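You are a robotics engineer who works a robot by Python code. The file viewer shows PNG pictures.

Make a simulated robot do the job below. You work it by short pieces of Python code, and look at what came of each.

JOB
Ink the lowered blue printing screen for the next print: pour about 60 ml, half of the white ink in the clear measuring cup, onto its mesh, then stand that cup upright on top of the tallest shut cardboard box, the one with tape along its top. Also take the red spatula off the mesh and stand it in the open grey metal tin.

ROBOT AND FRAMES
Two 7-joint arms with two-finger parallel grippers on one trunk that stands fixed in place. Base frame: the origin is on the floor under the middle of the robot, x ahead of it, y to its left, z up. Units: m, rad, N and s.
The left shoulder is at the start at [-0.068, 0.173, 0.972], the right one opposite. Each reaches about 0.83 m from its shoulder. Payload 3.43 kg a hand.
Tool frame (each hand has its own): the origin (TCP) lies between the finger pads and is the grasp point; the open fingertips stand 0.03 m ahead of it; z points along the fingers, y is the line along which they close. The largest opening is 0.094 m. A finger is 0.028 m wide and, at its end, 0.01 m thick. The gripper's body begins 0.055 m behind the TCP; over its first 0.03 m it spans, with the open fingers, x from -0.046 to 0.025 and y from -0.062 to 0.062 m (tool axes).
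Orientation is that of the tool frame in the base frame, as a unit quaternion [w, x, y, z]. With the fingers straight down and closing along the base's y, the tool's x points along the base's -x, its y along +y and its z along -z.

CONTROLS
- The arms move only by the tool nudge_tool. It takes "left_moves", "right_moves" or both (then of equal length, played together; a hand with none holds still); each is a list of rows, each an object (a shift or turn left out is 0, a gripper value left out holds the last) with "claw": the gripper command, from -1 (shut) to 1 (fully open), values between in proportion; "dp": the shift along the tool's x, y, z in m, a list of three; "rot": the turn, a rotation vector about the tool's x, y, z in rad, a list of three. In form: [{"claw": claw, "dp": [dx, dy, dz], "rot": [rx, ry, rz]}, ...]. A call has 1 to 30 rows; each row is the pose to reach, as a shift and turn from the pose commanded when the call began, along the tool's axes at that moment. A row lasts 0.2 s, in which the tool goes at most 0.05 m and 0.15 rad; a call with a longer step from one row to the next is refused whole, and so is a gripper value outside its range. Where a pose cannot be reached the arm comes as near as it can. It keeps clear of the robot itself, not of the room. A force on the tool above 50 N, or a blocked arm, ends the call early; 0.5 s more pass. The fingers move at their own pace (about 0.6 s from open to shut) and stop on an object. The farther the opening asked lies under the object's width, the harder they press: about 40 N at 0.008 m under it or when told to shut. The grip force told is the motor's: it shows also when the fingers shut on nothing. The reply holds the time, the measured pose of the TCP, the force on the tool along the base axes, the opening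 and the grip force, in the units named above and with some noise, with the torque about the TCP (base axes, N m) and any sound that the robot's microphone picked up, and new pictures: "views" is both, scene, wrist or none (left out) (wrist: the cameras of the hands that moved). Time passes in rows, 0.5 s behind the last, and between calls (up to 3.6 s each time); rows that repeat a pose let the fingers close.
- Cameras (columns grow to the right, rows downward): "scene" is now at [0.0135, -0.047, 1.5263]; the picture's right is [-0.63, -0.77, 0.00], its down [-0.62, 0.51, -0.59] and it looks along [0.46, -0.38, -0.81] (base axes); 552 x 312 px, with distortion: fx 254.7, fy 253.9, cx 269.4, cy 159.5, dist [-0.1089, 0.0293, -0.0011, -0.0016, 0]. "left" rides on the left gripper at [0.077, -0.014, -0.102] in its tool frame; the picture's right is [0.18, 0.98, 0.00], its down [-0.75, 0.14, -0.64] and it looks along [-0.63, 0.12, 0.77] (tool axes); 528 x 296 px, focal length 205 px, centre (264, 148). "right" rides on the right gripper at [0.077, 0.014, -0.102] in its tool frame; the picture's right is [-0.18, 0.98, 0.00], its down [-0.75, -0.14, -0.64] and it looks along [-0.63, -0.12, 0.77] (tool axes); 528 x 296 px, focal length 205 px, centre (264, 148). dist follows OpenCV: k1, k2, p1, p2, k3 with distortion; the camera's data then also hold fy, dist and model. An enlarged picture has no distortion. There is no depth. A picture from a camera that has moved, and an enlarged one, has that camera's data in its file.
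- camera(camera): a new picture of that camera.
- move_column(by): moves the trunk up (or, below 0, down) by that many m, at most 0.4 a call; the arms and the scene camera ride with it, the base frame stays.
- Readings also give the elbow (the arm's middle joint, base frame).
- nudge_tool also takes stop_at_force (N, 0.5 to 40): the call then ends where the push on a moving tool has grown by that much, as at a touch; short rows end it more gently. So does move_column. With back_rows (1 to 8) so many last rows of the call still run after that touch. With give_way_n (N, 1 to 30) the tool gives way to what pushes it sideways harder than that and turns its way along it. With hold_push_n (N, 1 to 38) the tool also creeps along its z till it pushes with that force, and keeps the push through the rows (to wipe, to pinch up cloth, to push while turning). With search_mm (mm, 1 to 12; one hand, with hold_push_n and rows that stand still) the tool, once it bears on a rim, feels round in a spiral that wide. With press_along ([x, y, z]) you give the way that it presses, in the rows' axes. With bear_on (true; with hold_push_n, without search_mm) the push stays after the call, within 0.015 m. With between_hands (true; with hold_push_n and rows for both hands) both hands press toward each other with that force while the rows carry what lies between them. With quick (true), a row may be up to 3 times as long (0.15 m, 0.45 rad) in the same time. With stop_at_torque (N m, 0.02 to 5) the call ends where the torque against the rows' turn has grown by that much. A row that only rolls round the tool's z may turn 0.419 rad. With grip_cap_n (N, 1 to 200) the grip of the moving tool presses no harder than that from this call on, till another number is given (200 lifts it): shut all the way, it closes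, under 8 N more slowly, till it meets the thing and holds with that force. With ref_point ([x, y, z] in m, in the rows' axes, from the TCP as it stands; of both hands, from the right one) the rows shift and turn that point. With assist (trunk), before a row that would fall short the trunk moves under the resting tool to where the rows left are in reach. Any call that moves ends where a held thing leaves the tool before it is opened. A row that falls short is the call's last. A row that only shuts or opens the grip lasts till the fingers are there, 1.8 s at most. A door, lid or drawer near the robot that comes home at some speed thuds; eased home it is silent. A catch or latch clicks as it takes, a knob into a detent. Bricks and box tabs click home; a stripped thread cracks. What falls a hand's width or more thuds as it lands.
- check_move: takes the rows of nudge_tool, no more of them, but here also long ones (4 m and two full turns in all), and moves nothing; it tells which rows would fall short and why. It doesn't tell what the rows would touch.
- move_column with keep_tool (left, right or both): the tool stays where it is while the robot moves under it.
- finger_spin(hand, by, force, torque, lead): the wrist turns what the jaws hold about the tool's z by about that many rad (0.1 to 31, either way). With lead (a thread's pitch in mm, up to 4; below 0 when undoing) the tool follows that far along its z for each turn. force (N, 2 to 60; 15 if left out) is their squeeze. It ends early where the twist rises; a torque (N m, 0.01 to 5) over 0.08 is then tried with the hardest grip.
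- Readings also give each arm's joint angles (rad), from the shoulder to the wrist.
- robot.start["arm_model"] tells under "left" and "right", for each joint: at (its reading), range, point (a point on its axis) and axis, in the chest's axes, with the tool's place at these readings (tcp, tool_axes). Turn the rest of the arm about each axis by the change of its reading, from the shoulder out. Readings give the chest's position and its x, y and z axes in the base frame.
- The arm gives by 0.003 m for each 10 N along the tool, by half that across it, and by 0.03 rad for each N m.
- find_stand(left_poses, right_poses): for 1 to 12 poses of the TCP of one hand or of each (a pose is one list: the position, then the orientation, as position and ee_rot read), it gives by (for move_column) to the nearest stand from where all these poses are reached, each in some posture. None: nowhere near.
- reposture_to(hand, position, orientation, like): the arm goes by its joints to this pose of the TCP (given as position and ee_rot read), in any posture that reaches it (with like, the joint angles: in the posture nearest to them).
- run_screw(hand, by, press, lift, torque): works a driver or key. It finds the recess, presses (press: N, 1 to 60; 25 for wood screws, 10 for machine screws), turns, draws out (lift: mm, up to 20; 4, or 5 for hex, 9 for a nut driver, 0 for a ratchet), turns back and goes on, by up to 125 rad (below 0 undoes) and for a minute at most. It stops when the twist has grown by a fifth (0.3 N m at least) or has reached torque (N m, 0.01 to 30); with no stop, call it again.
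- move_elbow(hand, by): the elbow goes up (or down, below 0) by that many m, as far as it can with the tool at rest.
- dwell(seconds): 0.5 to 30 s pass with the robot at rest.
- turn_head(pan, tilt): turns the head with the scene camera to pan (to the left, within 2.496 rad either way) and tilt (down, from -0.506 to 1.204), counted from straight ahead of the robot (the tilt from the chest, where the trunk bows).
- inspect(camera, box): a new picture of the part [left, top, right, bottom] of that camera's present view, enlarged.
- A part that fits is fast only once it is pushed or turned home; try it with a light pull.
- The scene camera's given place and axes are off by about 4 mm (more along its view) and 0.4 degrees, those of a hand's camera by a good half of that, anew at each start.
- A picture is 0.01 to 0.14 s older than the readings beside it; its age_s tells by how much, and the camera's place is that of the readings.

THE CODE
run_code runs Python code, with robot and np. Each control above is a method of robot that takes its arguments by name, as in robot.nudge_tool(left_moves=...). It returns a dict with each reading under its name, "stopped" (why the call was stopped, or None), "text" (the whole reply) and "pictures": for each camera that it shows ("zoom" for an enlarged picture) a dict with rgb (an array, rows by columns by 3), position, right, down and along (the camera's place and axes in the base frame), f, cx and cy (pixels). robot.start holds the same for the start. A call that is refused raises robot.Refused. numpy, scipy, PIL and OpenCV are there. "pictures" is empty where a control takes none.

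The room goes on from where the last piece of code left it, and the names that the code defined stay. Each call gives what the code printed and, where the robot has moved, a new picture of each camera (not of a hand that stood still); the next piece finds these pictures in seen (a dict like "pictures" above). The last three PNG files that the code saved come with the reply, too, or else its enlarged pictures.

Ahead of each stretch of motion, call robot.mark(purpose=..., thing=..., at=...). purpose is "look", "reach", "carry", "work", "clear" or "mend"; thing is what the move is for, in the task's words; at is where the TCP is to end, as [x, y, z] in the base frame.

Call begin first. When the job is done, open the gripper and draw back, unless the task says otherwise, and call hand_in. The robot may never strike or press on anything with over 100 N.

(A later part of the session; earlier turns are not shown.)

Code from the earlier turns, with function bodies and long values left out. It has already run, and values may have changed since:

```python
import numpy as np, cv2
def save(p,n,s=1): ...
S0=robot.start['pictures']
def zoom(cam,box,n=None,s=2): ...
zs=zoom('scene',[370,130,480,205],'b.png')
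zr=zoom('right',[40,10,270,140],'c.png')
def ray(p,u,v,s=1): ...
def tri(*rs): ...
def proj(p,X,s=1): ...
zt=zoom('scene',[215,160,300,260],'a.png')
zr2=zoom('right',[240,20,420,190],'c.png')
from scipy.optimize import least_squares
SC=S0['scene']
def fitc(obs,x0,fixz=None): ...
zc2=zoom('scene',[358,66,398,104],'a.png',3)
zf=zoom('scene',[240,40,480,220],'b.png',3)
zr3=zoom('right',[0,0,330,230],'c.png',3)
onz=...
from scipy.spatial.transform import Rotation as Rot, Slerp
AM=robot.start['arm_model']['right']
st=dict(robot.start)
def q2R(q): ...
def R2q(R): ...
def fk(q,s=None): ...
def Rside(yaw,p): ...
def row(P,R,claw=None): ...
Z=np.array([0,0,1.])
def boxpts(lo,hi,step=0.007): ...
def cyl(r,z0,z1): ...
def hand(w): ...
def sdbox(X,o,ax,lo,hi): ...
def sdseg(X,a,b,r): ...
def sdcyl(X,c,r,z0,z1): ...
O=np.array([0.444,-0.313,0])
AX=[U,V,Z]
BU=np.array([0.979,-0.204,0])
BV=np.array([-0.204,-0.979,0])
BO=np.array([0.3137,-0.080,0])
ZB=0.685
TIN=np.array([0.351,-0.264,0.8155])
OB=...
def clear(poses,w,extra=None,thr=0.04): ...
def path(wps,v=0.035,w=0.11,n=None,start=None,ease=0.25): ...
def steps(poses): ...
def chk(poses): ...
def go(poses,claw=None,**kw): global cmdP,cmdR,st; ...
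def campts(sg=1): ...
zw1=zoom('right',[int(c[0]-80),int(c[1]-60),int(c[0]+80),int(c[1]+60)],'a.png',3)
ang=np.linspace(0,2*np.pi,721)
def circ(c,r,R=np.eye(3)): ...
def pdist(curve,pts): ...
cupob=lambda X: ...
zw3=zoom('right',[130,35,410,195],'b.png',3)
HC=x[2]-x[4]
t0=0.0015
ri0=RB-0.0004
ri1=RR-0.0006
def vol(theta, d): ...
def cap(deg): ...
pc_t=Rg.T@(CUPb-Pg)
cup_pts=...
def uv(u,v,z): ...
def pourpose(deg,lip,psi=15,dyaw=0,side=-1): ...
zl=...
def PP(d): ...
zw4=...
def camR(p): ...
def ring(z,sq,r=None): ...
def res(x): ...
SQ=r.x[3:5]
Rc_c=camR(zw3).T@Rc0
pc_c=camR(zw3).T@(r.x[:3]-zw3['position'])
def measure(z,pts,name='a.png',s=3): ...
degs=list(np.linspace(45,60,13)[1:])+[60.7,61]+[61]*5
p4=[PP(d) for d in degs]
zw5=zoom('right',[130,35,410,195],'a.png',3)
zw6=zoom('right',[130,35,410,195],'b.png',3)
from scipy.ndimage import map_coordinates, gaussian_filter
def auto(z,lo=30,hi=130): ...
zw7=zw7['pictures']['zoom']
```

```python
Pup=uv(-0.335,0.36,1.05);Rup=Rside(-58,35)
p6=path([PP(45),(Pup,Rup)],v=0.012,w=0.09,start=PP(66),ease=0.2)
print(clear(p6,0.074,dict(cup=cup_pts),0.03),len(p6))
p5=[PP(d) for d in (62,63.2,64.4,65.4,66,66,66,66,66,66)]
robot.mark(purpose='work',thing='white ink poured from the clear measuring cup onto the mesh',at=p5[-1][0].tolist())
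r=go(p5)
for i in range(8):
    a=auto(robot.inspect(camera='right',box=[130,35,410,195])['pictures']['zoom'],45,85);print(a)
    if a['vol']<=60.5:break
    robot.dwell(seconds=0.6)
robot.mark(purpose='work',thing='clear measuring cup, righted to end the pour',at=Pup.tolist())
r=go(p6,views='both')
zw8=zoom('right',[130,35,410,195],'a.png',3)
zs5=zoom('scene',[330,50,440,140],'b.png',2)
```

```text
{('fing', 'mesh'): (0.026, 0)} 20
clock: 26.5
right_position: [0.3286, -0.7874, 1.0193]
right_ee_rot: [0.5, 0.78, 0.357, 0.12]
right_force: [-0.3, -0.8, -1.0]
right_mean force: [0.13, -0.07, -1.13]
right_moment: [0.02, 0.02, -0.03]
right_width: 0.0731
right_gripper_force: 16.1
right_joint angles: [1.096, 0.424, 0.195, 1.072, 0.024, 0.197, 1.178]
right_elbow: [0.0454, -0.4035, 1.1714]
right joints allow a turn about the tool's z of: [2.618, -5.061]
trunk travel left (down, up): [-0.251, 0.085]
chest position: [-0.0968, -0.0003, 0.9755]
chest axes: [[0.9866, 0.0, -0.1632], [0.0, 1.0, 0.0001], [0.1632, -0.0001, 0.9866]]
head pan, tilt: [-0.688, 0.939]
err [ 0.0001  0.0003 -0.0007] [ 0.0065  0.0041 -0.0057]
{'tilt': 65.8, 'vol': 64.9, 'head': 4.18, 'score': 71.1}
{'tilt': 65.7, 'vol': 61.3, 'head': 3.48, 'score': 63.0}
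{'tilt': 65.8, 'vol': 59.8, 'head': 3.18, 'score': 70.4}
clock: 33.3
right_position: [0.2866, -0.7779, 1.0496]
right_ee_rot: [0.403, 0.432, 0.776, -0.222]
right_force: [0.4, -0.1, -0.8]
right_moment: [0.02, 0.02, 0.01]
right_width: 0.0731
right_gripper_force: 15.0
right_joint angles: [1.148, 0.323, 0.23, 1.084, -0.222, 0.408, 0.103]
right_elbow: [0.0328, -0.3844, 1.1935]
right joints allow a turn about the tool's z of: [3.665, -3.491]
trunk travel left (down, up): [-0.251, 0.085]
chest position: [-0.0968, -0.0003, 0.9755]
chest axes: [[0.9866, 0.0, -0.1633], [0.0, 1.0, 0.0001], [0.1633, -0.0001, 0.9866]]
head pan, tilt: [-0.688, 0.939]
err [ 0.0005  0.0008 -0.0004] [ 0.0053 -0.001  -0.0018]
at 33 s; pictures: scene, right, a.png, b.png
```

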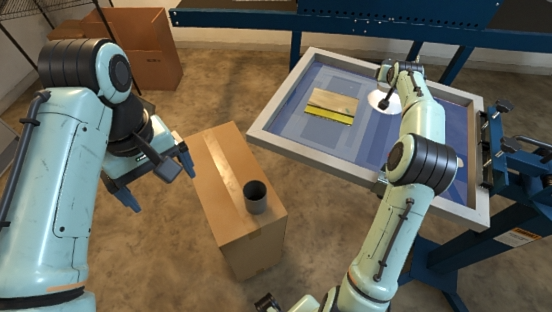

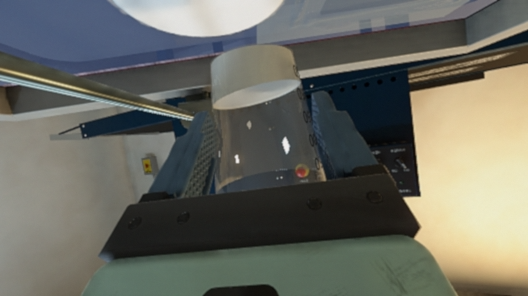

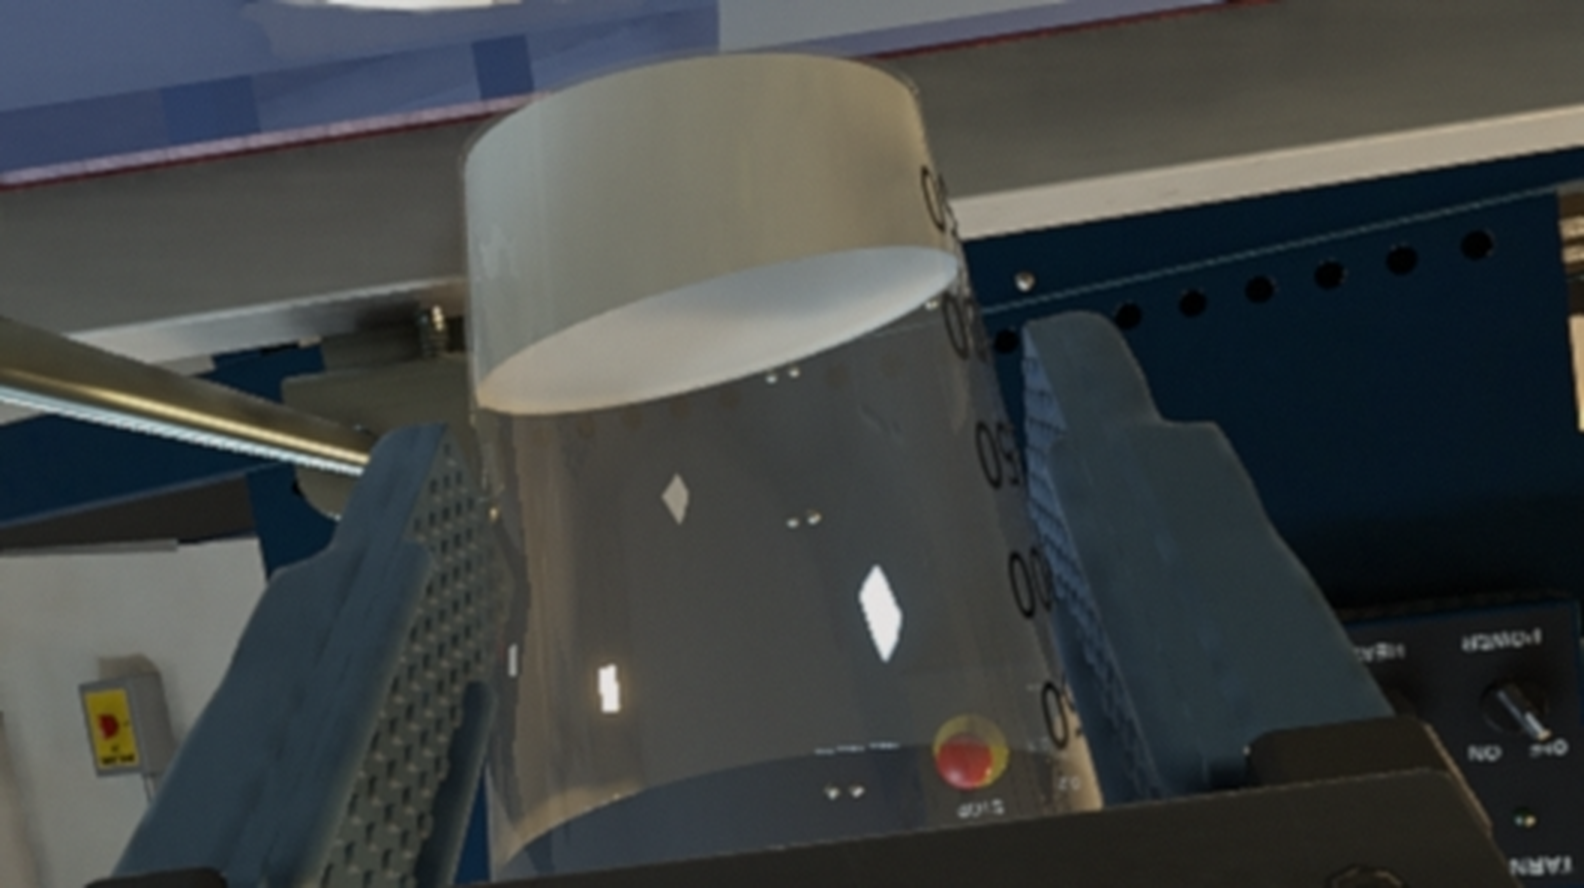

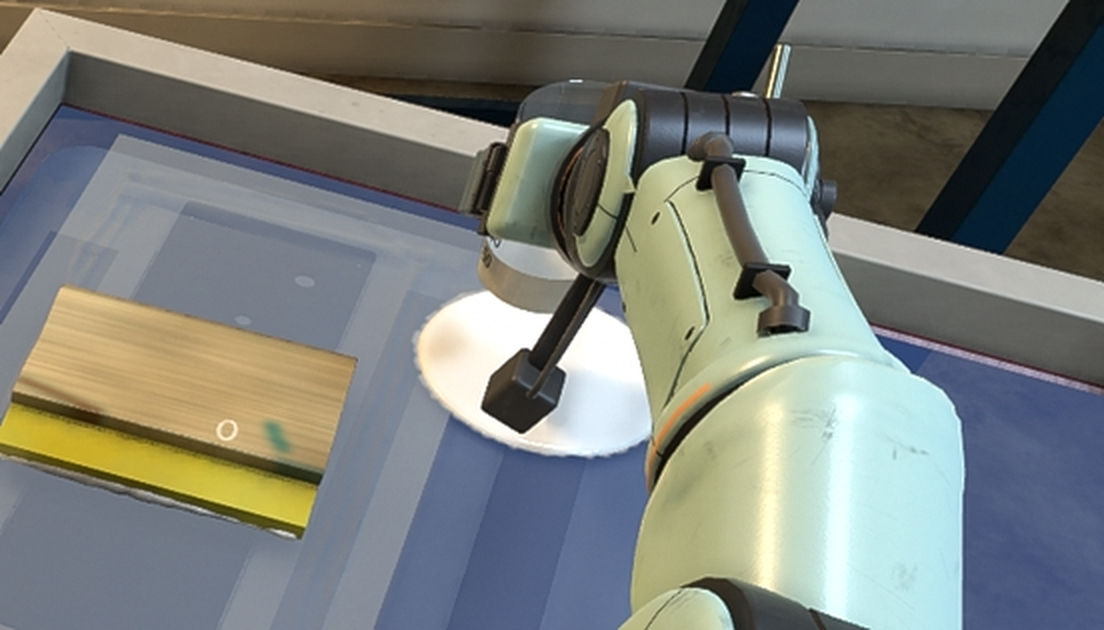

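```python
zw9=zoom('right',[130,35,410,195],'a.png',3)
print(auto(zw9,30,110),auto(zw3,100,140))
LIM=np.array(AM['range'])
def ik(P,R,q0):
    def res(q):
        p,r,_=fk(q);return np.r_[(p-P)*10,Rot.from_matrix(r@R.T).as_rotvec()*3,(q-q0)*0.03]
    s=least_squares(res,np.clip(q0,LIM[:,0]+1e-3,LIM[:,1]-1e-3),bounds=(LIM[:,0],LIM[:,1]));return s.x,np.abs(s.fun[:6]).max()
OB['lhand']=lambda X:sdbox(X,np.array([0.294,-0.041,0]),np.eye(3),[-0.03,-0.065,1.149],[0.046,0.065,1.42])
OB['lcam']=lambda X:sdseg(X,[0.21,-0.055,1.285],[0.26,-0.045,1.34],0.025)
def armclear(poses,thr=0.06,show=False):
    q=np.array(st['right_joint angles']);out={}
    for i,(P,R) in enumerate(poses):
        q,e=ik(P,R,q);pt=fk(q)[2]
        if show or e>0.02: print(i,q.round(2),pt[3].round(2),pt[5].round(2),round(e,3))
        for k,(a,b,r) in dict(up=(pt[1],pt[3],0.06),fore=(pt[3],pt[4],0.06),fore2=(pt[4],pt[5],0.05)).items():
            X=np.linspace(a,b,20)
            for o,f in OB.items():
                d=f(X).min()-r
                if d<thr and d<out.get((k,o),(9,))[0]: out[(k,o)]=(round(float(d),3),i)
    return out
print('box far',onz(ray(zl,534,556,2),ZB),onz(ray(SC,583,303,2.5),ZB))
Rpl=Rside(-18,35);Cpl=BO+0.26*BU+0.085*BV+ZB*Z
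Ppl=Cpl-Rpl@pc_t;print(Cpl,Ppl)
p7=path([(np.array([0.44,-0.56,1.085]),Rside(-35,35)),(np.array([0.54,-0.29,1.075]),Rside(-8,35)),(np.array([0.555,-0.205,0.985]),Rside(-7,35)),(Ppl+0.05*Z,Rpl)],v=0.04,w=0.1,ease=0.2)
print(clear(p7,0.074,dict(cup=cup_pts),0.045));chk(p7);print(armclear(p7+[(Ppl,Rpl)],show=True))
print(clear([(Ppl,Rpl)],0.094))
```

```text
{'tilt': 0.5, 'vol': 56.3, 'head': -63.28, 'score': 15.4} {'tilt': 0.0, 'vol': 122.1, 'head': -44.52, 'score': 46.3}
Traceback (most recent call last):
  File "code22", line 22, in <module>
    print('box far',onz(ray(zl,534,556,2),ZB),onz(ray(SC,583,303,2.5),ZB))
                        ~~~^^^^^^^^^^^^^^
  File "code3", line 4, in ray
    if 'dist' in p:
       ^^^^^^^^^^^
TypeError: argument of type 'float' is not iterable
at 33 s; pictures: a.png
```

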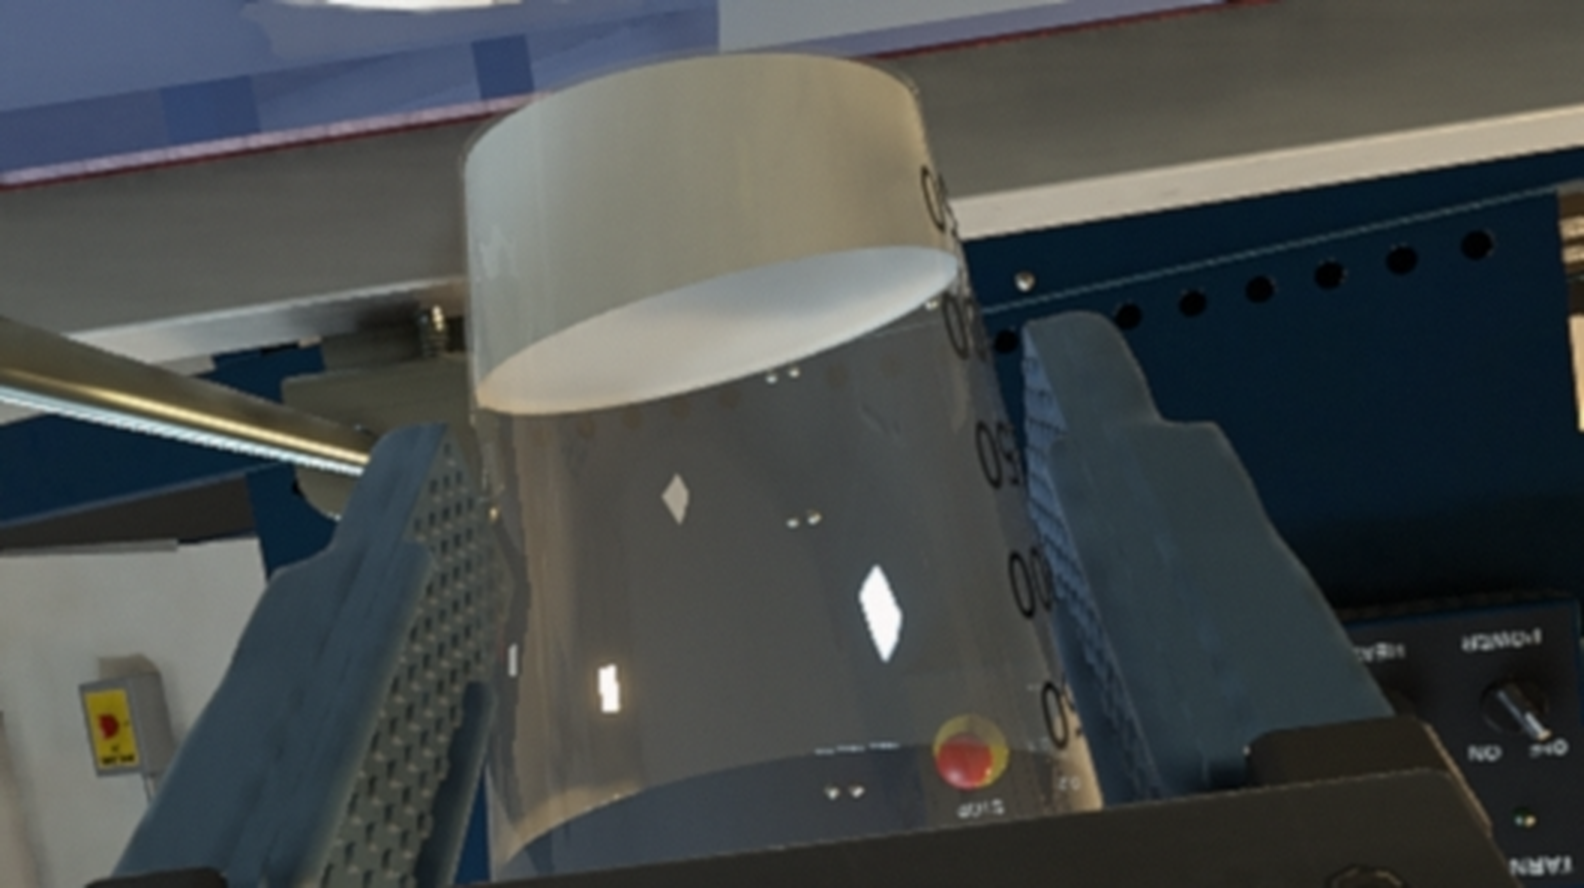

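```python
def measure_free(z,pts,s=3):
    Rc=camR(z)@Rc_c;pc=camR(z)@pc_c+z['position'];k=(ri1-ri0)/(HC-t0);r0=ri0-k*t0
    def curve(x):
        e=x[1]*np.cos(ang)+x[2]*np.sin(ang);return proj(z,ring((x[0]-r0*e)/(1+k*e),SQ)@Rc.T+pc,s)
    r=least_squares(lambda x:pdist(curve(x),pts),[0.022,0,0.05],x_scale=[.001,.05,.05]);x=r.x;nn=np.sqrt(1+x[1]**2+x[2]**2)
    print(x,vol(np.arccos(1/nn),x[0]/nn),r.fun.round(1))
measure_free(zw9,[(476,398),(540,341),(650,296),(780,259),(900,246),(958,264),(880,326),(770,367),(650,400),(540,414)])
print('box far',onz(ray(S0['left'],201,160),ZB),onz(ray(SC,583,303,2.5),ZB))
Rpl=Rside(-18,35);Cpl=BO+0.26*BU+0.085*BV+ZB*Z
Ppl=Cpl-Rpl@pc_t;print(Cpl,Ppl)
p7=path([(np.array([0.44,-0.56,1.085]),Rside(-35,35)),(np.array([0.54,-0.29,1.075]),Rside(-8,35)),(np.array([0.555,-0.205,0.985]),Rside(-7,35)),(Ppl+0.05*Z,Rpl)],v=0.04,w=0.1,ease=0.2)
print(clear(p7,0.074,dict(cup=cup_pts),0.045));chk(p7);print(armclear(p7+[(Ppl,Rpl)],show=True))
print(clear([(Ppl,Rpl)],0.094))
```

```text
[ 0.02260943 -0.00579253  0.0965036 ] 63.10011180724474 [  0.5  -0.9   0.9   3.7   0.7 -10.4  -3.9  -2.4   1.2   2.1]
box far [ 0.81866011 -0.19924107  0.685     ] [ 0.76871178 -0.44902271  0.685     ]
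[ 0.5509   -0.216255  0.685   ] [ 0.5392141  -0.21245802  0.73560365]
{('fing', 'rod'): (0.035, 0), ('wrist', 'lhand'): (0.036, 19), ('body', 'tin'): (0.033, 27)}
(28, np.float64(0.0465), 0.082) every row is in reach
0 [ 1.15  0.32  0.23  1.09 -0.22  0.41  0.1 ] [ 0.03 -0.39  1.19] [ 0.2  -0.64  1.17] 0.0
1 [ 1.14  0.31  0.23  1.1  -0.23  0.41  0.11] [ 0.03 -0.38  1.2 ] [ 0.2  -0.63  1.17] 0.0
2 [ 1.11  0.29  0.23  1.12 -0.25  0.4   0.12] [ 0.03 -0.38  1.2 ] [ 0.21 -0.62  1.17] 0.0
3 [ 1.07  0.26  0.23  1.16 -0.28  0.4   0.14] [ 0.04 -0.37  1.21] [ 0.22 -0.6   1.18] 0.0
4 [ 1.01  0.23  0.23  1.2  -0.32  0.4   0.17] [ 0.04 -0.36  1.22] [ 0.24 -0.58  1.18] 0.0
5 [ 0.95  0.2   0.23  1.24 -0.37  0.4   0.21] [ 0.04 -0.35  1.22] [ 0.25 -0.56  1.19] 0.0
6 [ 0.88  0.17  0.24  1.28 -0.43  0.4   0.25] [ 0.04 -0.34  1.23] [ 0.27 -0.53  1.2 ] 0.0
7 [ 0.82  0.15  0.25  1.32 -0.49  0.4   0.3 ] [ 0.04 -0.33  1.23] [ 0.28 -0.51  1.2 ] 0.0
8 [ 0.76  0.14  0.26  1.36 -0.55  0.4   0.34] [ 0.04 -0.33  1.24] [ 0.3  -0.48  1.2 ] 0.0
9 [ 0.7   0.12  0.28  1.39 -0.61  0.4   0.39] [ 0.04 -0.32  1.24] [ 0.31 -0.45  1.2 ] 0.0
10 [ 0.65  0.12  0.3   1.43 -0.66  0.39  0.42] [ 0.04 -0.32  1.24] [ 0.32 -0.43  1.2 ] 0.0
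11 [ 0.6   0.12  0.33  1.45 -0.69  0.39  0.43] [ 0.04 -0.31  1.24] [ 0.33 -0.4   1.2 ] 0.0
12 [ 0.55  0.13  0.36  1.47 -0.72  0.39  0.43] [ 0.05 -0.31  1.24] [ 0.34 -0.38  1.2 ] 0.0
13 [ 0.5   0.14  0.38  1.49 -0.77  0.39  0.45] [ 0.05 -0.31  1.24] [ 0.35 -0.35  1.2 ] 0.0
14 [ 0.44  0.17  0.4   1.49 -0.83  0.4   0.5 ] [ 0.06 -0.3   1.24] [ 0.36 -0.32  1.2 ] 0.0
15 [ 0.36  0.19  0.4   1.5  -0.91  0.42  0.57] [ 0.07 -0.3   1.24] [ 0.37 -0.29  1.2 ] 0.0
16 [ 0.28  0.22  0.38  1.5  -1.02  0.45  0.69] [ 0.08 -0.29  1.23] [ 0.37 -0.27  1.19] 0.0
17 [ 0.18  0.25  0.35  1.54 -1.21  0.46  0.9 ] [ 0.09 -0.29  1.23] [ 0.38 -0.23  1.18] 0.0
18 [ 0.1   0.31  0.31  1.59 -1.44  0.46  1.16] [ 0.11 -0.28  1.22] [ 0.39 -0.2   1.14] 0.0
19 [ 0.08  0.37  0.29  1.64 -1.67  0.46  1.4 ] [ 0.12 -0.27  1.21] [ 0.39 -0.18  1.11] 0.0
20 [ 0.11  0.42  0.29  1.68 -1.86  0.47  1.6 ] [ 0.13 -0.28  1.2 ] [ 0.39 -0.18  1.07] 0.0
21 [ 0.14  0.48  0.31  1.72 -2.05  0.51  1.79] [ 0.15 -0.28  1.19] [ 0.39 -0.18  1.04] 0.0
22 [ 0.17  0.55  0.33  1.74 -2.2   0.59  1.94] [ 0.17 -0.28  1.17] [ 0.39 -0.17  1.  ] 0.0
23 [ 0.19  0.63  0.34  1.75 -2.31  0.68  2.06] [ 0.18 -0.28  1.15] [ 0.38 -0.17  0.96] 0.0
24 [ 0.21  0.7   0.34  1.76 -2.37  0.74  2.14] [ 0.19 -0.28  1.13] [ 0.38 -0.16  0.93] 0.0
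25 [ 0.21  0.74  0.34  1.75 -2.4   0.78  2.18] [ 0.2  -0.28  1.12] [ 0.38 -0.16  0.91] 0.0
26 [ 0.21  0.76  0.34  1.75 -2.41  0.8   2.2 ] [ 0.2  -0.28  1.11] [ 0.38 -0.16  0.9 ] 0.0
27 [ 0.21  0.76  0.34  1.75 -2.41  0.8   2.2 ] [ 0.2  -0.28  1.11] [ 0.38 -0.16  0.9 ] 0.0
28 [ 0.24  0.89  0.33  1.7  -2.52  0.84  2.28] [ 0.22 -0.29  1.07] [ 0.38 -0.16  0.85] 0.0
{('fore2', 'lhand'): (0.047, 19), ('fore2', 'tin'): (0.027, 28)}
{('fing', 'box'): (0.022, 0), ('body', 'tin'): (0.026, 0), ('cam', 'box'): (0.027, 0), ('wrist', 'tin'): (0.025, 0)}
at 33 s; pictures: scene
```

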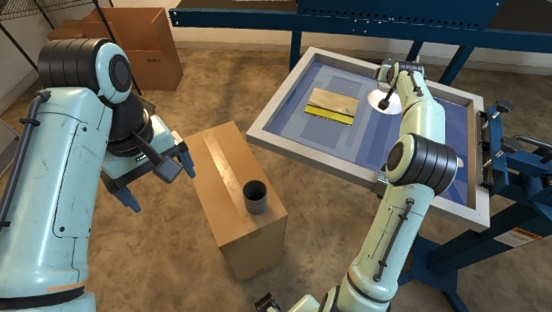

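```python
Rpl=Rside(-20,35);Cpl=BO+0.29*BU+0.085*BV+ZB*Z
Ppl=Cpl-Rpl@pc_t;print(Cpl,Ppl)
p7=path([(np.array([0.44,-0.56,1.085]),Rside(-35,35)),(np.array([0.555,-0.30,1.075]),Rside(-10,35)),(np.array([0.572,-0.215,0.985]),Rside(-9,35)),(Ppl+0.03*Z,Rpl)],v=0.039,w=0.1,ease=0.2)
c=clear(p7,0.074,dict(cup=cup_pts),0.045);print(c);chk(p7);print(armclear(p7+[(Ppl,Rpl)]))
print(clear([(Ppl,Rpl)],0.094))
if len(p7)<=30 and min(v[0] for v in c.values())>0.025:
    robot.mark(purpose='carry',thing='clear measuring cup',at=Ppl.tolist())
    r=go(p7,views='both')
    z=zoom('scene',[130,90,320,270],'a.png',2)
    zb1=zoom('right',[0,0,528,296],'b.png',3)
```

```text
[ 0.58027  -0.222375  0.685   ] [ 0.56872373 -0.2181725   0.73560365]
{('fing', 'rod'): (0.035, 0), ('cup', 'box'): (0.03, 28)}
(29, np.float64(0.0452), 0.076) every row is in reach
{('fore2', 'lhand'): (0.054, 19), ('fore2', 'tin'): (0.036, 29)}
{('fing', 'box'): (0.022, 0), ('cam', 'box'): (0.027, 0)}
clock: 39.4
right_position: [0.5692, -0.2162, 0.7657]
right_ee_rot: [0.453, 0.155, 0.874, -0.079]
right_force: [0.2, 0.1, -1.9]
right_moment: [0.0, 0.0, -0.01]
right_width: 0.0731
right_gripper_force: 15.3
right_joint angles: [0.14, 0.857, 0.234, 1.578, -2.36, 0.738, 2.194]
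right_elbow: [0.2194, -0.2652, 1.0916]
right joints allow a turn about the tool's z of: [1.745, -6.283]
trunk travel left (down, up): [-0.251, 0.085]
chest position: [-0.0967, -0.0002, 0.9758]
chest axes: [[0.9866, 0.0, -0.1631], [0.0, 1.0, 0.0], [0.1631, 0.0, 0.9866]]
head pan, tilt: [-0.688, 0.939]
err [0.0005 0.002  0.0001] [ 0.0036  0.0029 -0.0008]
at 39 s; pictures: scene, right, a.png, b.png
```

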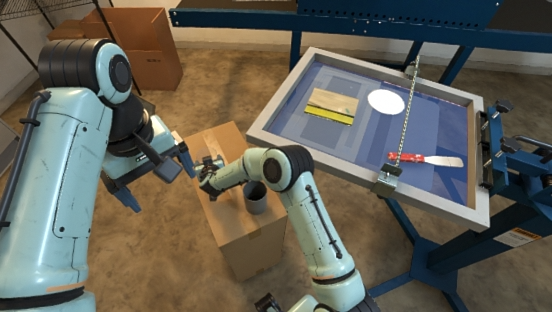

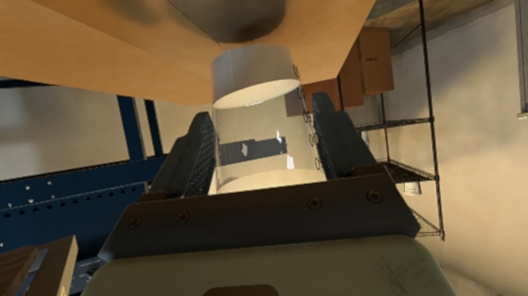

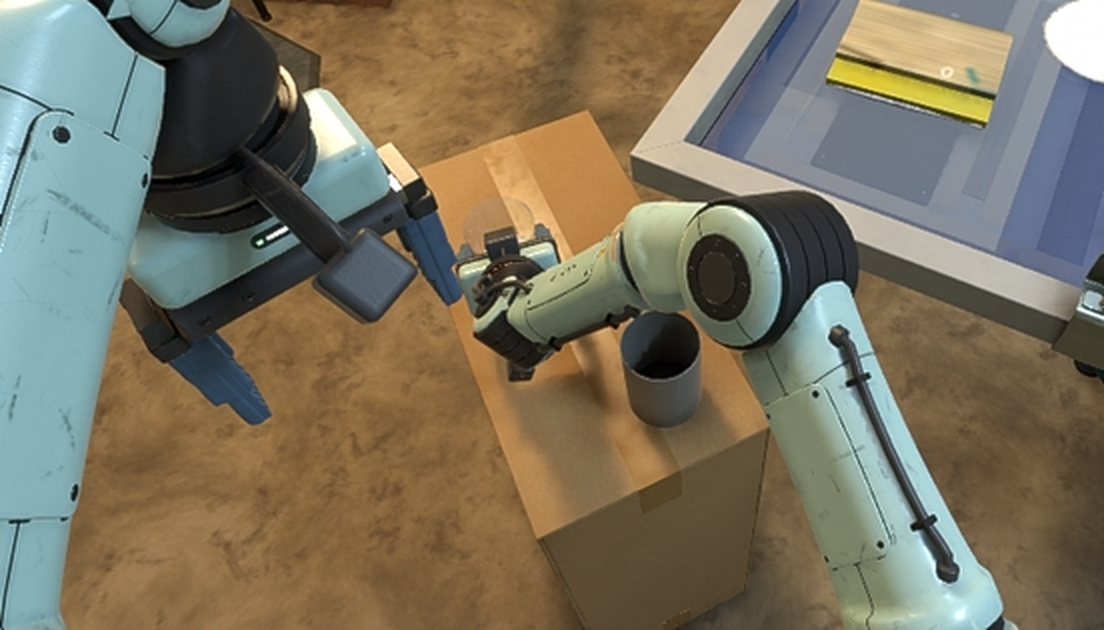

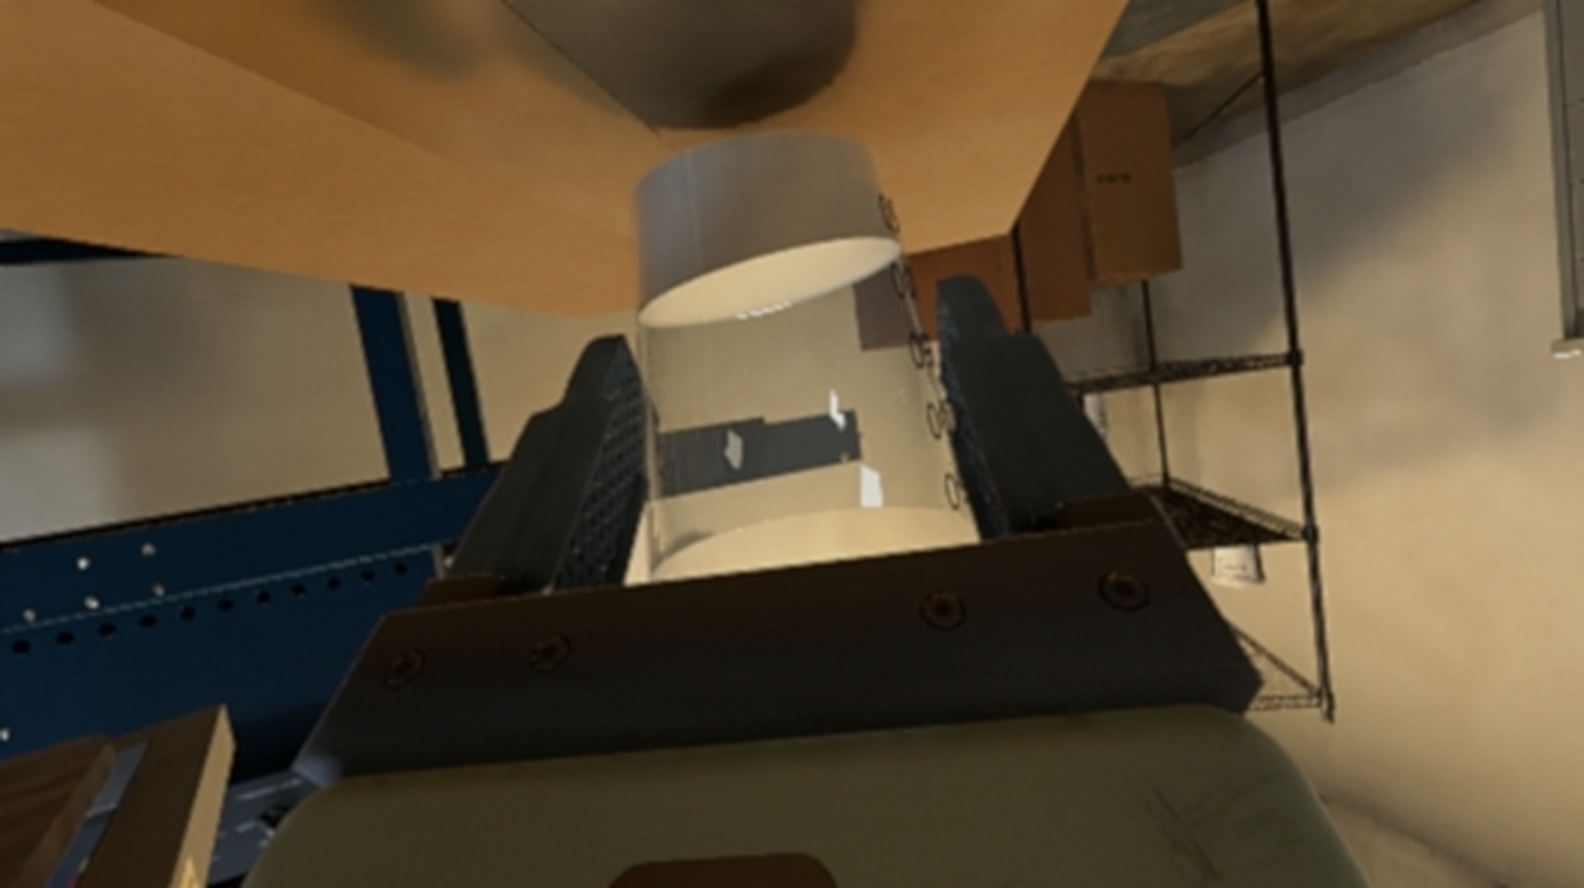

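```python
print(tri(ray(zb1,1010,235,3),ray(S0['left'],201,160)),tri(ray(zb1,592,317,3),ray(SC,583,303,2.5)))
zsp=zoom('scene',[375,135,475,195],'b.png',3)
zpool=zoom('scene',[340,60,450,140],'c.png',2)
robot.mark(purpose='carry',thing='clear measuring cup',at=Ppl.tolist())
dz=[0.025,0.02,0.016,0.012,0.009]+list(np.arange(0.007,-0.0121,-0.002))
r=go([(Ppl+d*Z,Rpl) for d in dz],stop_at_force=2.5,views='wrist')
zb2=zoom('right',[130,10,410,170],'a.png',3)
```

```text
(array([ 0.8078, -0.1941,  0.6955]), array([0.0026, 0.0026])) (array([ 0.7637, -0.4467,  0.6903]), array([0.0003, 0.0003]))
clock: 41.4
right_position: [0.5678, -0.2171, 0.7437]
right_ee_rot: [0.453, 0.155, 0.874, -0.079]
right_force: [-0.4, -0.7, -0.4]
right_moment: [0.0, 0.0, 0.02]
right_width: 0.0733
right_gripper_force: 16.0
right_joint angles: [0.157, 0.906, 0.237, 1.564, -2.41, 0.754, 2.232]
right_elbow: [0.2296, -0.2661, 1.0758]
right joints allow a turn about the tool's z of: [1.745, -6.283]
trunk travel left (down, up): [-0.251, 0.085]
chest position: [-0.0968, -0.0002, 0.9757]
chest axes: [[0.9866, 0.0, -0.163], [0.0, 1.0, 0.0], [0.163, 0.0, 0.9866]]
head pan, tilt: [-0.688, 0.939]
stopped in row 8 (right hand): the force on the tool changed by as much as was asked; the commanded pose now lies on the row's line, as far along as the tool got
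err [-0.0009  0.0011  0.0191] [ 0.0036  0.0029 -0.0008]
at 41 s; pictures: scene, right, b.png, c.png, a.png
```

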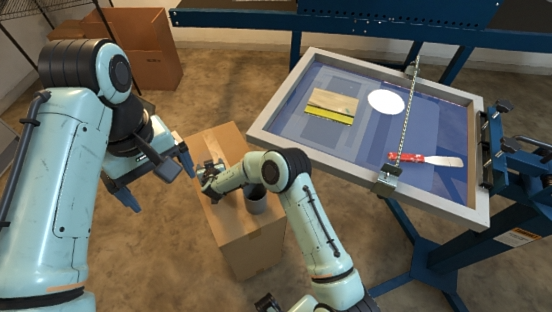

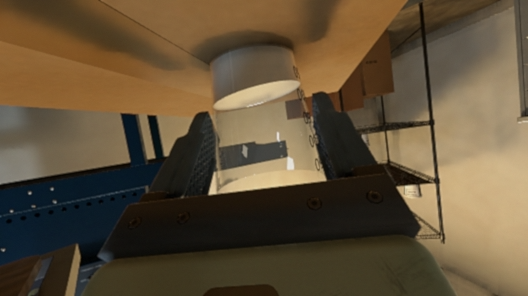

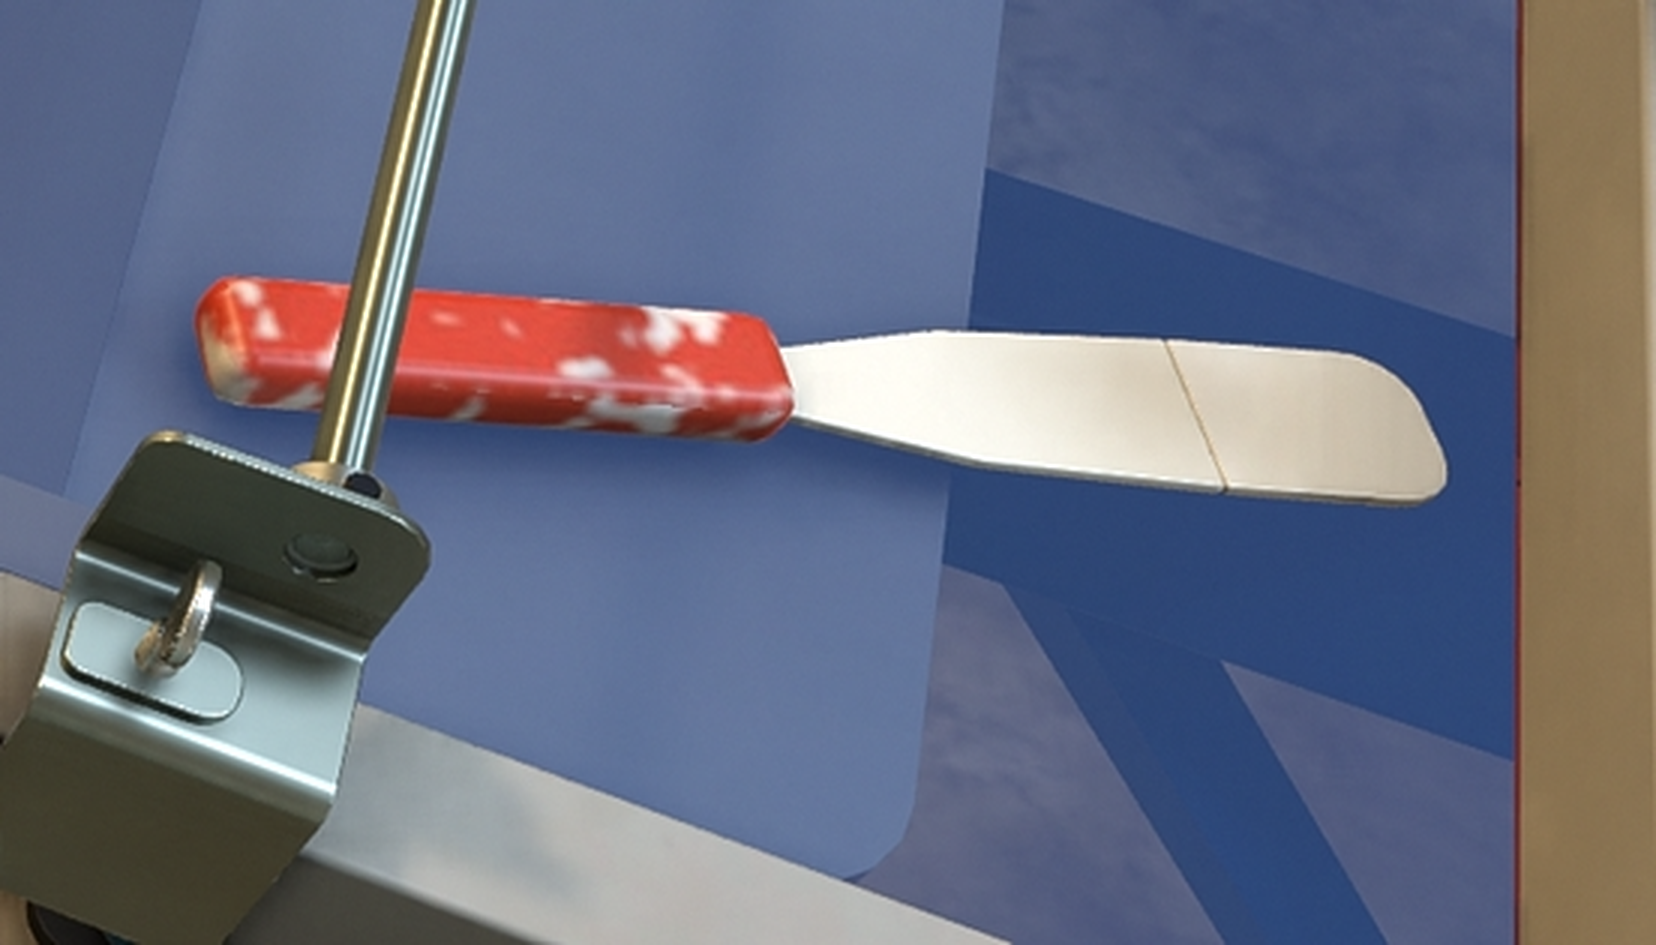

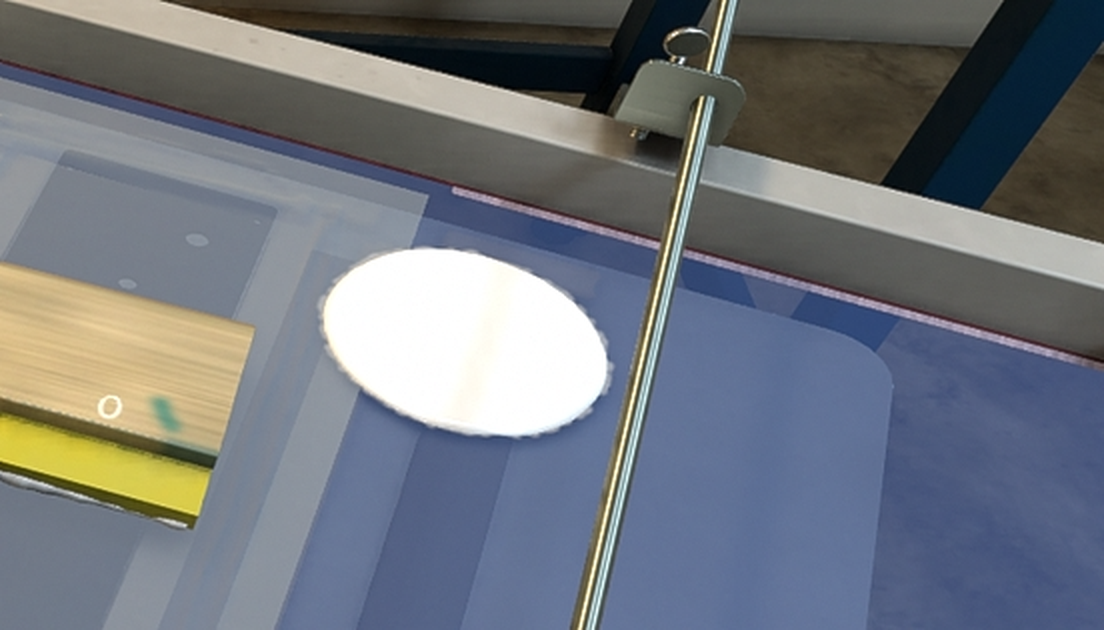

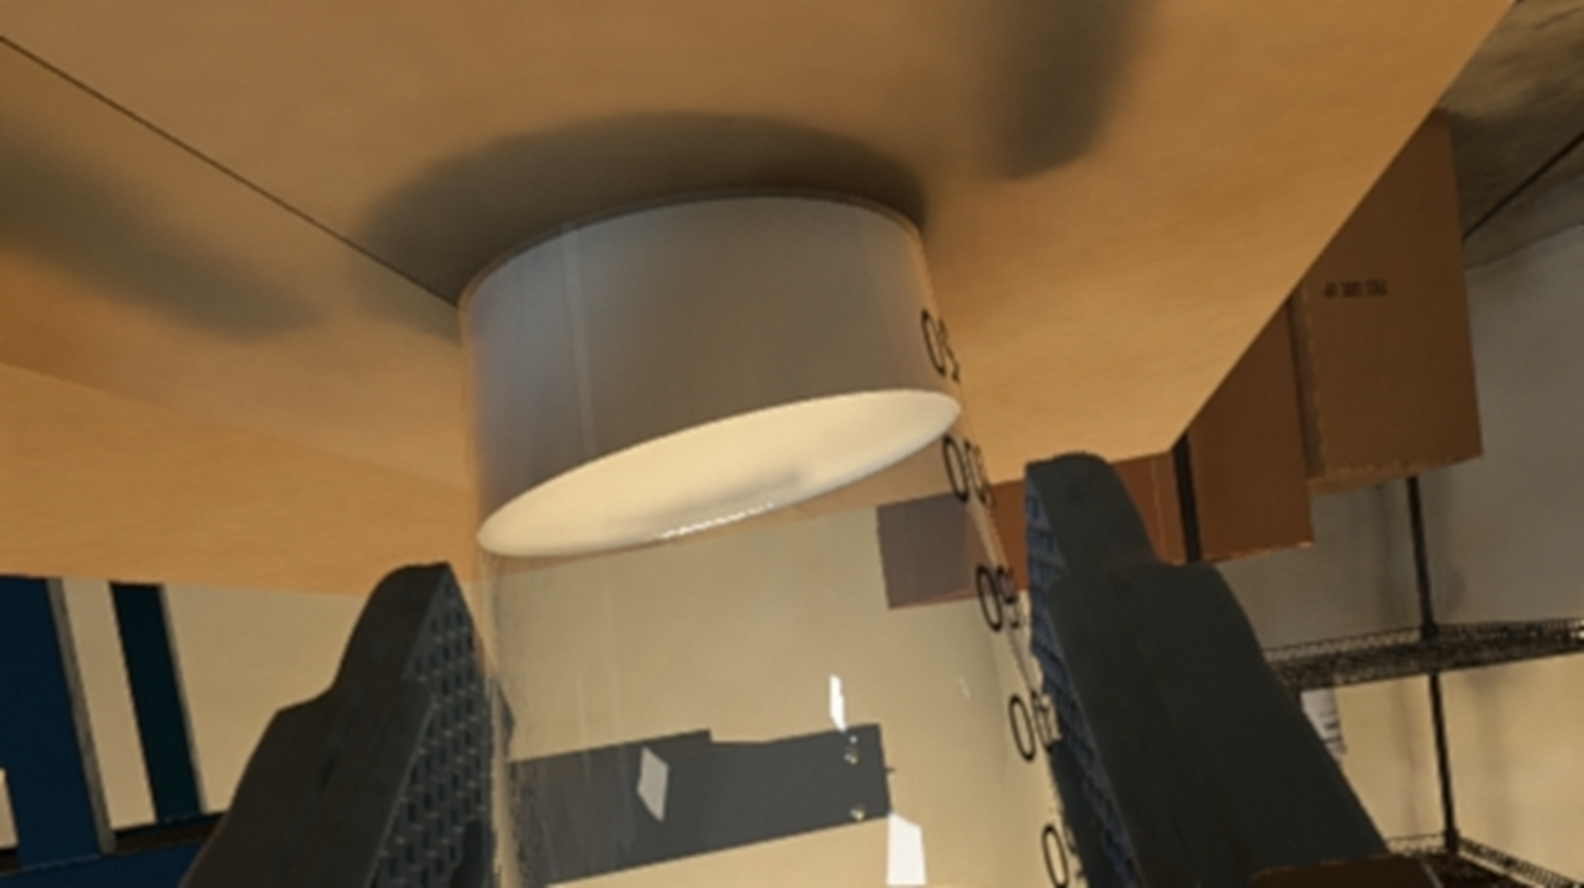

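```python
cmdP=np.array([Ppl[0],Ppl[1],st['right_position'][2]]);cmdR=Rpl
zl=dict(zoom('left',[110,0,290,170]));zl.update({k:S0['left'][k] for k in('position','right','down','along')})
# (camera id, picture, u, v, scale)
S_,R__,L_=0,1,2
tracks=dict(
 collar=[(0,zsp,365,487,3),(1,zr,806,423,2)],hole=[(0,zsp,320,555,3),(1,zr,826,398,2)],
 crackn=[(0,zsp,1226,489,3),(1,zr,242,181,2)],crackf=[(0,zsp,1166,340,3),(1,zr,231,262,2)],
 cl1=[(0,zs,218,555,2),(1,zr,897,238,2)],cl2=[(0,zs,70,497,2),(1,zr,973,338,2)],
 bnl=[(0,zt,310,545,2),(2,zl,692,77,2),(1,zr2,719,269,2)],bnr=[(0,zt,740,337,2),(1,zr2,444,258,2)],
 bfl=[(1,zb1,1010,235,3),(2,zl,534,556,2),(1,zb2,1172,450,3)],bfr=[(1,zb1,592,317,3),(0,SC,583,303,2.5)],
 fct=[(0,zf,233,503,3),(2,zl,150,376,2)],fcb=[(0,zf,237,541,3),(2,zl,192,343,2)],fci=[(0,zf,310,484,3),(2,zl,31,328,2)],
 rodend=[(0,zf,1103,100,3),(1,zr3,208,831,3)],rodf=[(0,zf,1085,182,3),(1,zr3,290,775,3)],
 ring=[(0,zf,689,385,3),(1,zr3,838,720,3)],spot=[(0,zc2,166,557,3),(1,zw1,1330,47,3)],bolt=[(0,zc2,1566,232,3),(1,zw1,358,660,3),(1,zw9,432,308,3)])
names=list(tracks)
def adj(p,e):
    Rm_=camR(p);Rn=Rm_@Rot.from_rotvec(e[3:6]).as_matrix();q={k:v for k,v in p.items() if k!='rgb'}
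    q.update(position=p['position']+Rm_@e[:3],right=Rn[:,0],down=Rn[:,1],along=Rn[:,2]);return q
X0=np.array([tri(*[ray(*t[1:]) for t in tracks[n]])[0] for n in names])
tin_s=[(462,192),(611,186),(538,124),(537,254),(484,142),(588,141),(483,235),(592,231)];tin_l=[(290,95),(335,46),(390,72),(427,140),(382,190),(320,160)]
tinb_s=[(545,340),(500,327),(590,322)];tinb_l=[(410,22),(455,48),(477,95)]
def res(x):
    E=x[:18].reshape(3,6);T=x[18:22];X=x[22:].reshape(-1,3);o=[]
    for n,p in zip(names,X):
        for c,pic,u,v,s in tracks[n]: o+=list((proj(adj(pic,E[c]),p,s)[0]-[u,v])/2.5)
        if n in('bnl','bnr','bfl','bfr'):o.append((p[2]-0.6925)/0.002)
    o+=list(pdist(proj(adj(zt,E[0]),circ(T[:3],T[3]),2),tin_s)/2)+list(pdist(proj(adj(zl,E[2]),circ(T[:3],T[3]),2),tin_l)/2)
    o+=list(pdist(proj(adj(zt,E[0]),circ([T[0],T[1],0.6925],T[3]),2),tinb_s)/3)+list(pdist(proj(adj(zl,E[2]),circ([T[0],T[1],0.6925],T[3]),2),tinb_l)/3)
    o+=list(E[0]/[.003,.003,.005,.005,.005,.005])+list(E[1]/[.0017,.0017,.0025,.003,.003,.003])+list(E[2]/[.0017,.0017,.0025,.003,.003,.003])
    return o
r=least_squares(res,np.r_[np.zeros(18),TIN,0.038,X0.ravel()],x_scale=0.005,loss='soft_l1');EE=r.x[:18].reshape(3,6)
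print(EE.round(4),'tin',r.x[18:22].round(4),np.abs(r.fun).max())
for n,p in zip(names,r.x[22:].reshape(-1,3)):print(n,p.round(4),((p-O)@np.array(AX).T).round(3))
TINfit=r.x[18:22].copy()
```

```text
[[ 0.0005 -0.0006 -0.0018 -0.0023  0.0039  0.0014]
 [ 0.0012 -0.0004 -0.0006 -0.0003  0.0008  0.0007]
 [ 0.      0.0001 -0.0007 -0.0009  0.0006 -0.0008]] tin [ 0.3552 -0.2705  0.8003  0.0391] 1.9807103122015177
collar [ 0.0757 -0.5161  1.023 ] [-0.419  0.034  1.023]
hole [ 0.0743 -0.5108  1.0093] [-0.418  0.029  1.009]
crackn [-0.0196 -0.7157  0.9443] [-0.588  0.177  0.944]
crackf [ 0.0053 -0.7393  0.9461] [-0.575  0.209  0.946]
cl1 [ 0.0457 -0.4846  0.9375] [-0.434 -0.007  0.938]
cl2 [ 0.0905 -0.4643  0.9378] [-0.384 -0.007  0.938]
bnl [ 0.3116 -0.0804  0.6925] [-0.025 -0.266  0.692]
bnr [ 0.2542 -0.3342  0.6922] [-0.182 -0.059  0.692]
bfl [ 0.8095 -0.1893  0.6926] [0.384 0.037 0.693]
bfr [ 0.7612 -0.4435  0.6913] [0.236 0.249 0.691]
fct [ 0.4429 -0.3141  0.97  ] [-0.001  0.     0.97 ]
fcb [ 0.4414 -0.313   0.9367] [-0.002 -0.001  0.937]
fci [ 0.426  -0.3606  0.9694] [-0.036  0.036  0.969]
rodend [ 0.3232 -1.0657  1.0053] [-0.419  0.637  1.005]
rodf [ 0.2723 -0.9521  1.0089] [-0.419  0.513  1.009]
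ring [ 0.3396 -0.6172  0.9612] [-0.22   0.235  0.961]
spot [ 0.4094 -0.7755  0.932 ] [-0.221  0.408  0.932]
bolt [ 0.2945 -0.9605  0.9718] [-0.402  0.529  0.972]
at 41 s; pictures: 074_zoom.png
```

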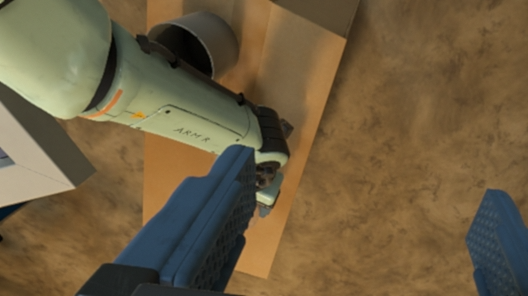

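```python
ZM=0.937;ZB=0.6925;TIN=np.array([0.354,-0.269,0.81])
As=adj(zsp,EE[0]);Ar=adj(zr,EE[1])
f=lambda p,u,v,s,z:onz(ray(p,u,v,s),z).round(4)
print('neck',tri(ray(As,795,415,3),ray(Ar,461,320,2)),tri(ray(As,781,347,3),ray(Ar,447,352,2)))
print('tip',f(As,1425,420,3,0.94),f(Ar,97,155,2,0.94))
print('end',f(As,205,340,3,0.946),f(Ar,703,468,2,0.946))
print('handle sides',f(As,500,296,3,0.954),f(As,500,424,3,0.939),f(Ar,600,380,2,0.942),f(Ar,570,430,2,0.953))
OB['rod']=lambda X:sdseg(X,[0.0757,-0.516,1.014],[0.3232,-1.0657,1.007],0.005)
OB['clamp']=lambda X:sdbox(X,O,AX,[-.437,-.008,.935],[-.382,.042,1.03])
for k,(lo,hi) in dict(fnear=([-.70,0,ZM],[0,.037,.971]),ffar=([-.70,.5,ZM],[0,.55,.971]),ffront=([-.037,0,ZM],[0,.55,.971])).items(): OB[k]=(lambda lo,hi:lambda X:sdbox(X,O,AX,lo,hi))(lo,hi)
zbk=zoom('scene',[430,70,552,240],'a.png',3)
uvz=lambda p:((p-O)@np.array(AX).T).round(3)
print('back inner',uvz(f(As,1518,300,3,ZM)),uvz(f(As,1518,900,3,ZM)))
```

```text
neck (array([ 0.0417, -0.6624,  0.9495]), array([0.0003, 0.0003])) (array([ 0.0522, -0.6746,  0.9505]), array([0., 0.]))
tip [-0.0366 -0.7666  0.94  ] [-0.0368 -0.7651  0.94  ]
end [ 0.1253 -0.5939  0.946 ] [ 0.1244 -0.596   0.946 ]
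handle sides [ 0.0935 -0.6399  0.954 ] [ 0.0779 -0.6274  0.939 ] [ 0.0781 -0.6239  0.942 ] [ 0.0929 -0.6411  0.953 ]
back inner [-0.642  0.261  0.937] [-0.642  0.11   0.937]
at 41 s; pictures: a.png
```

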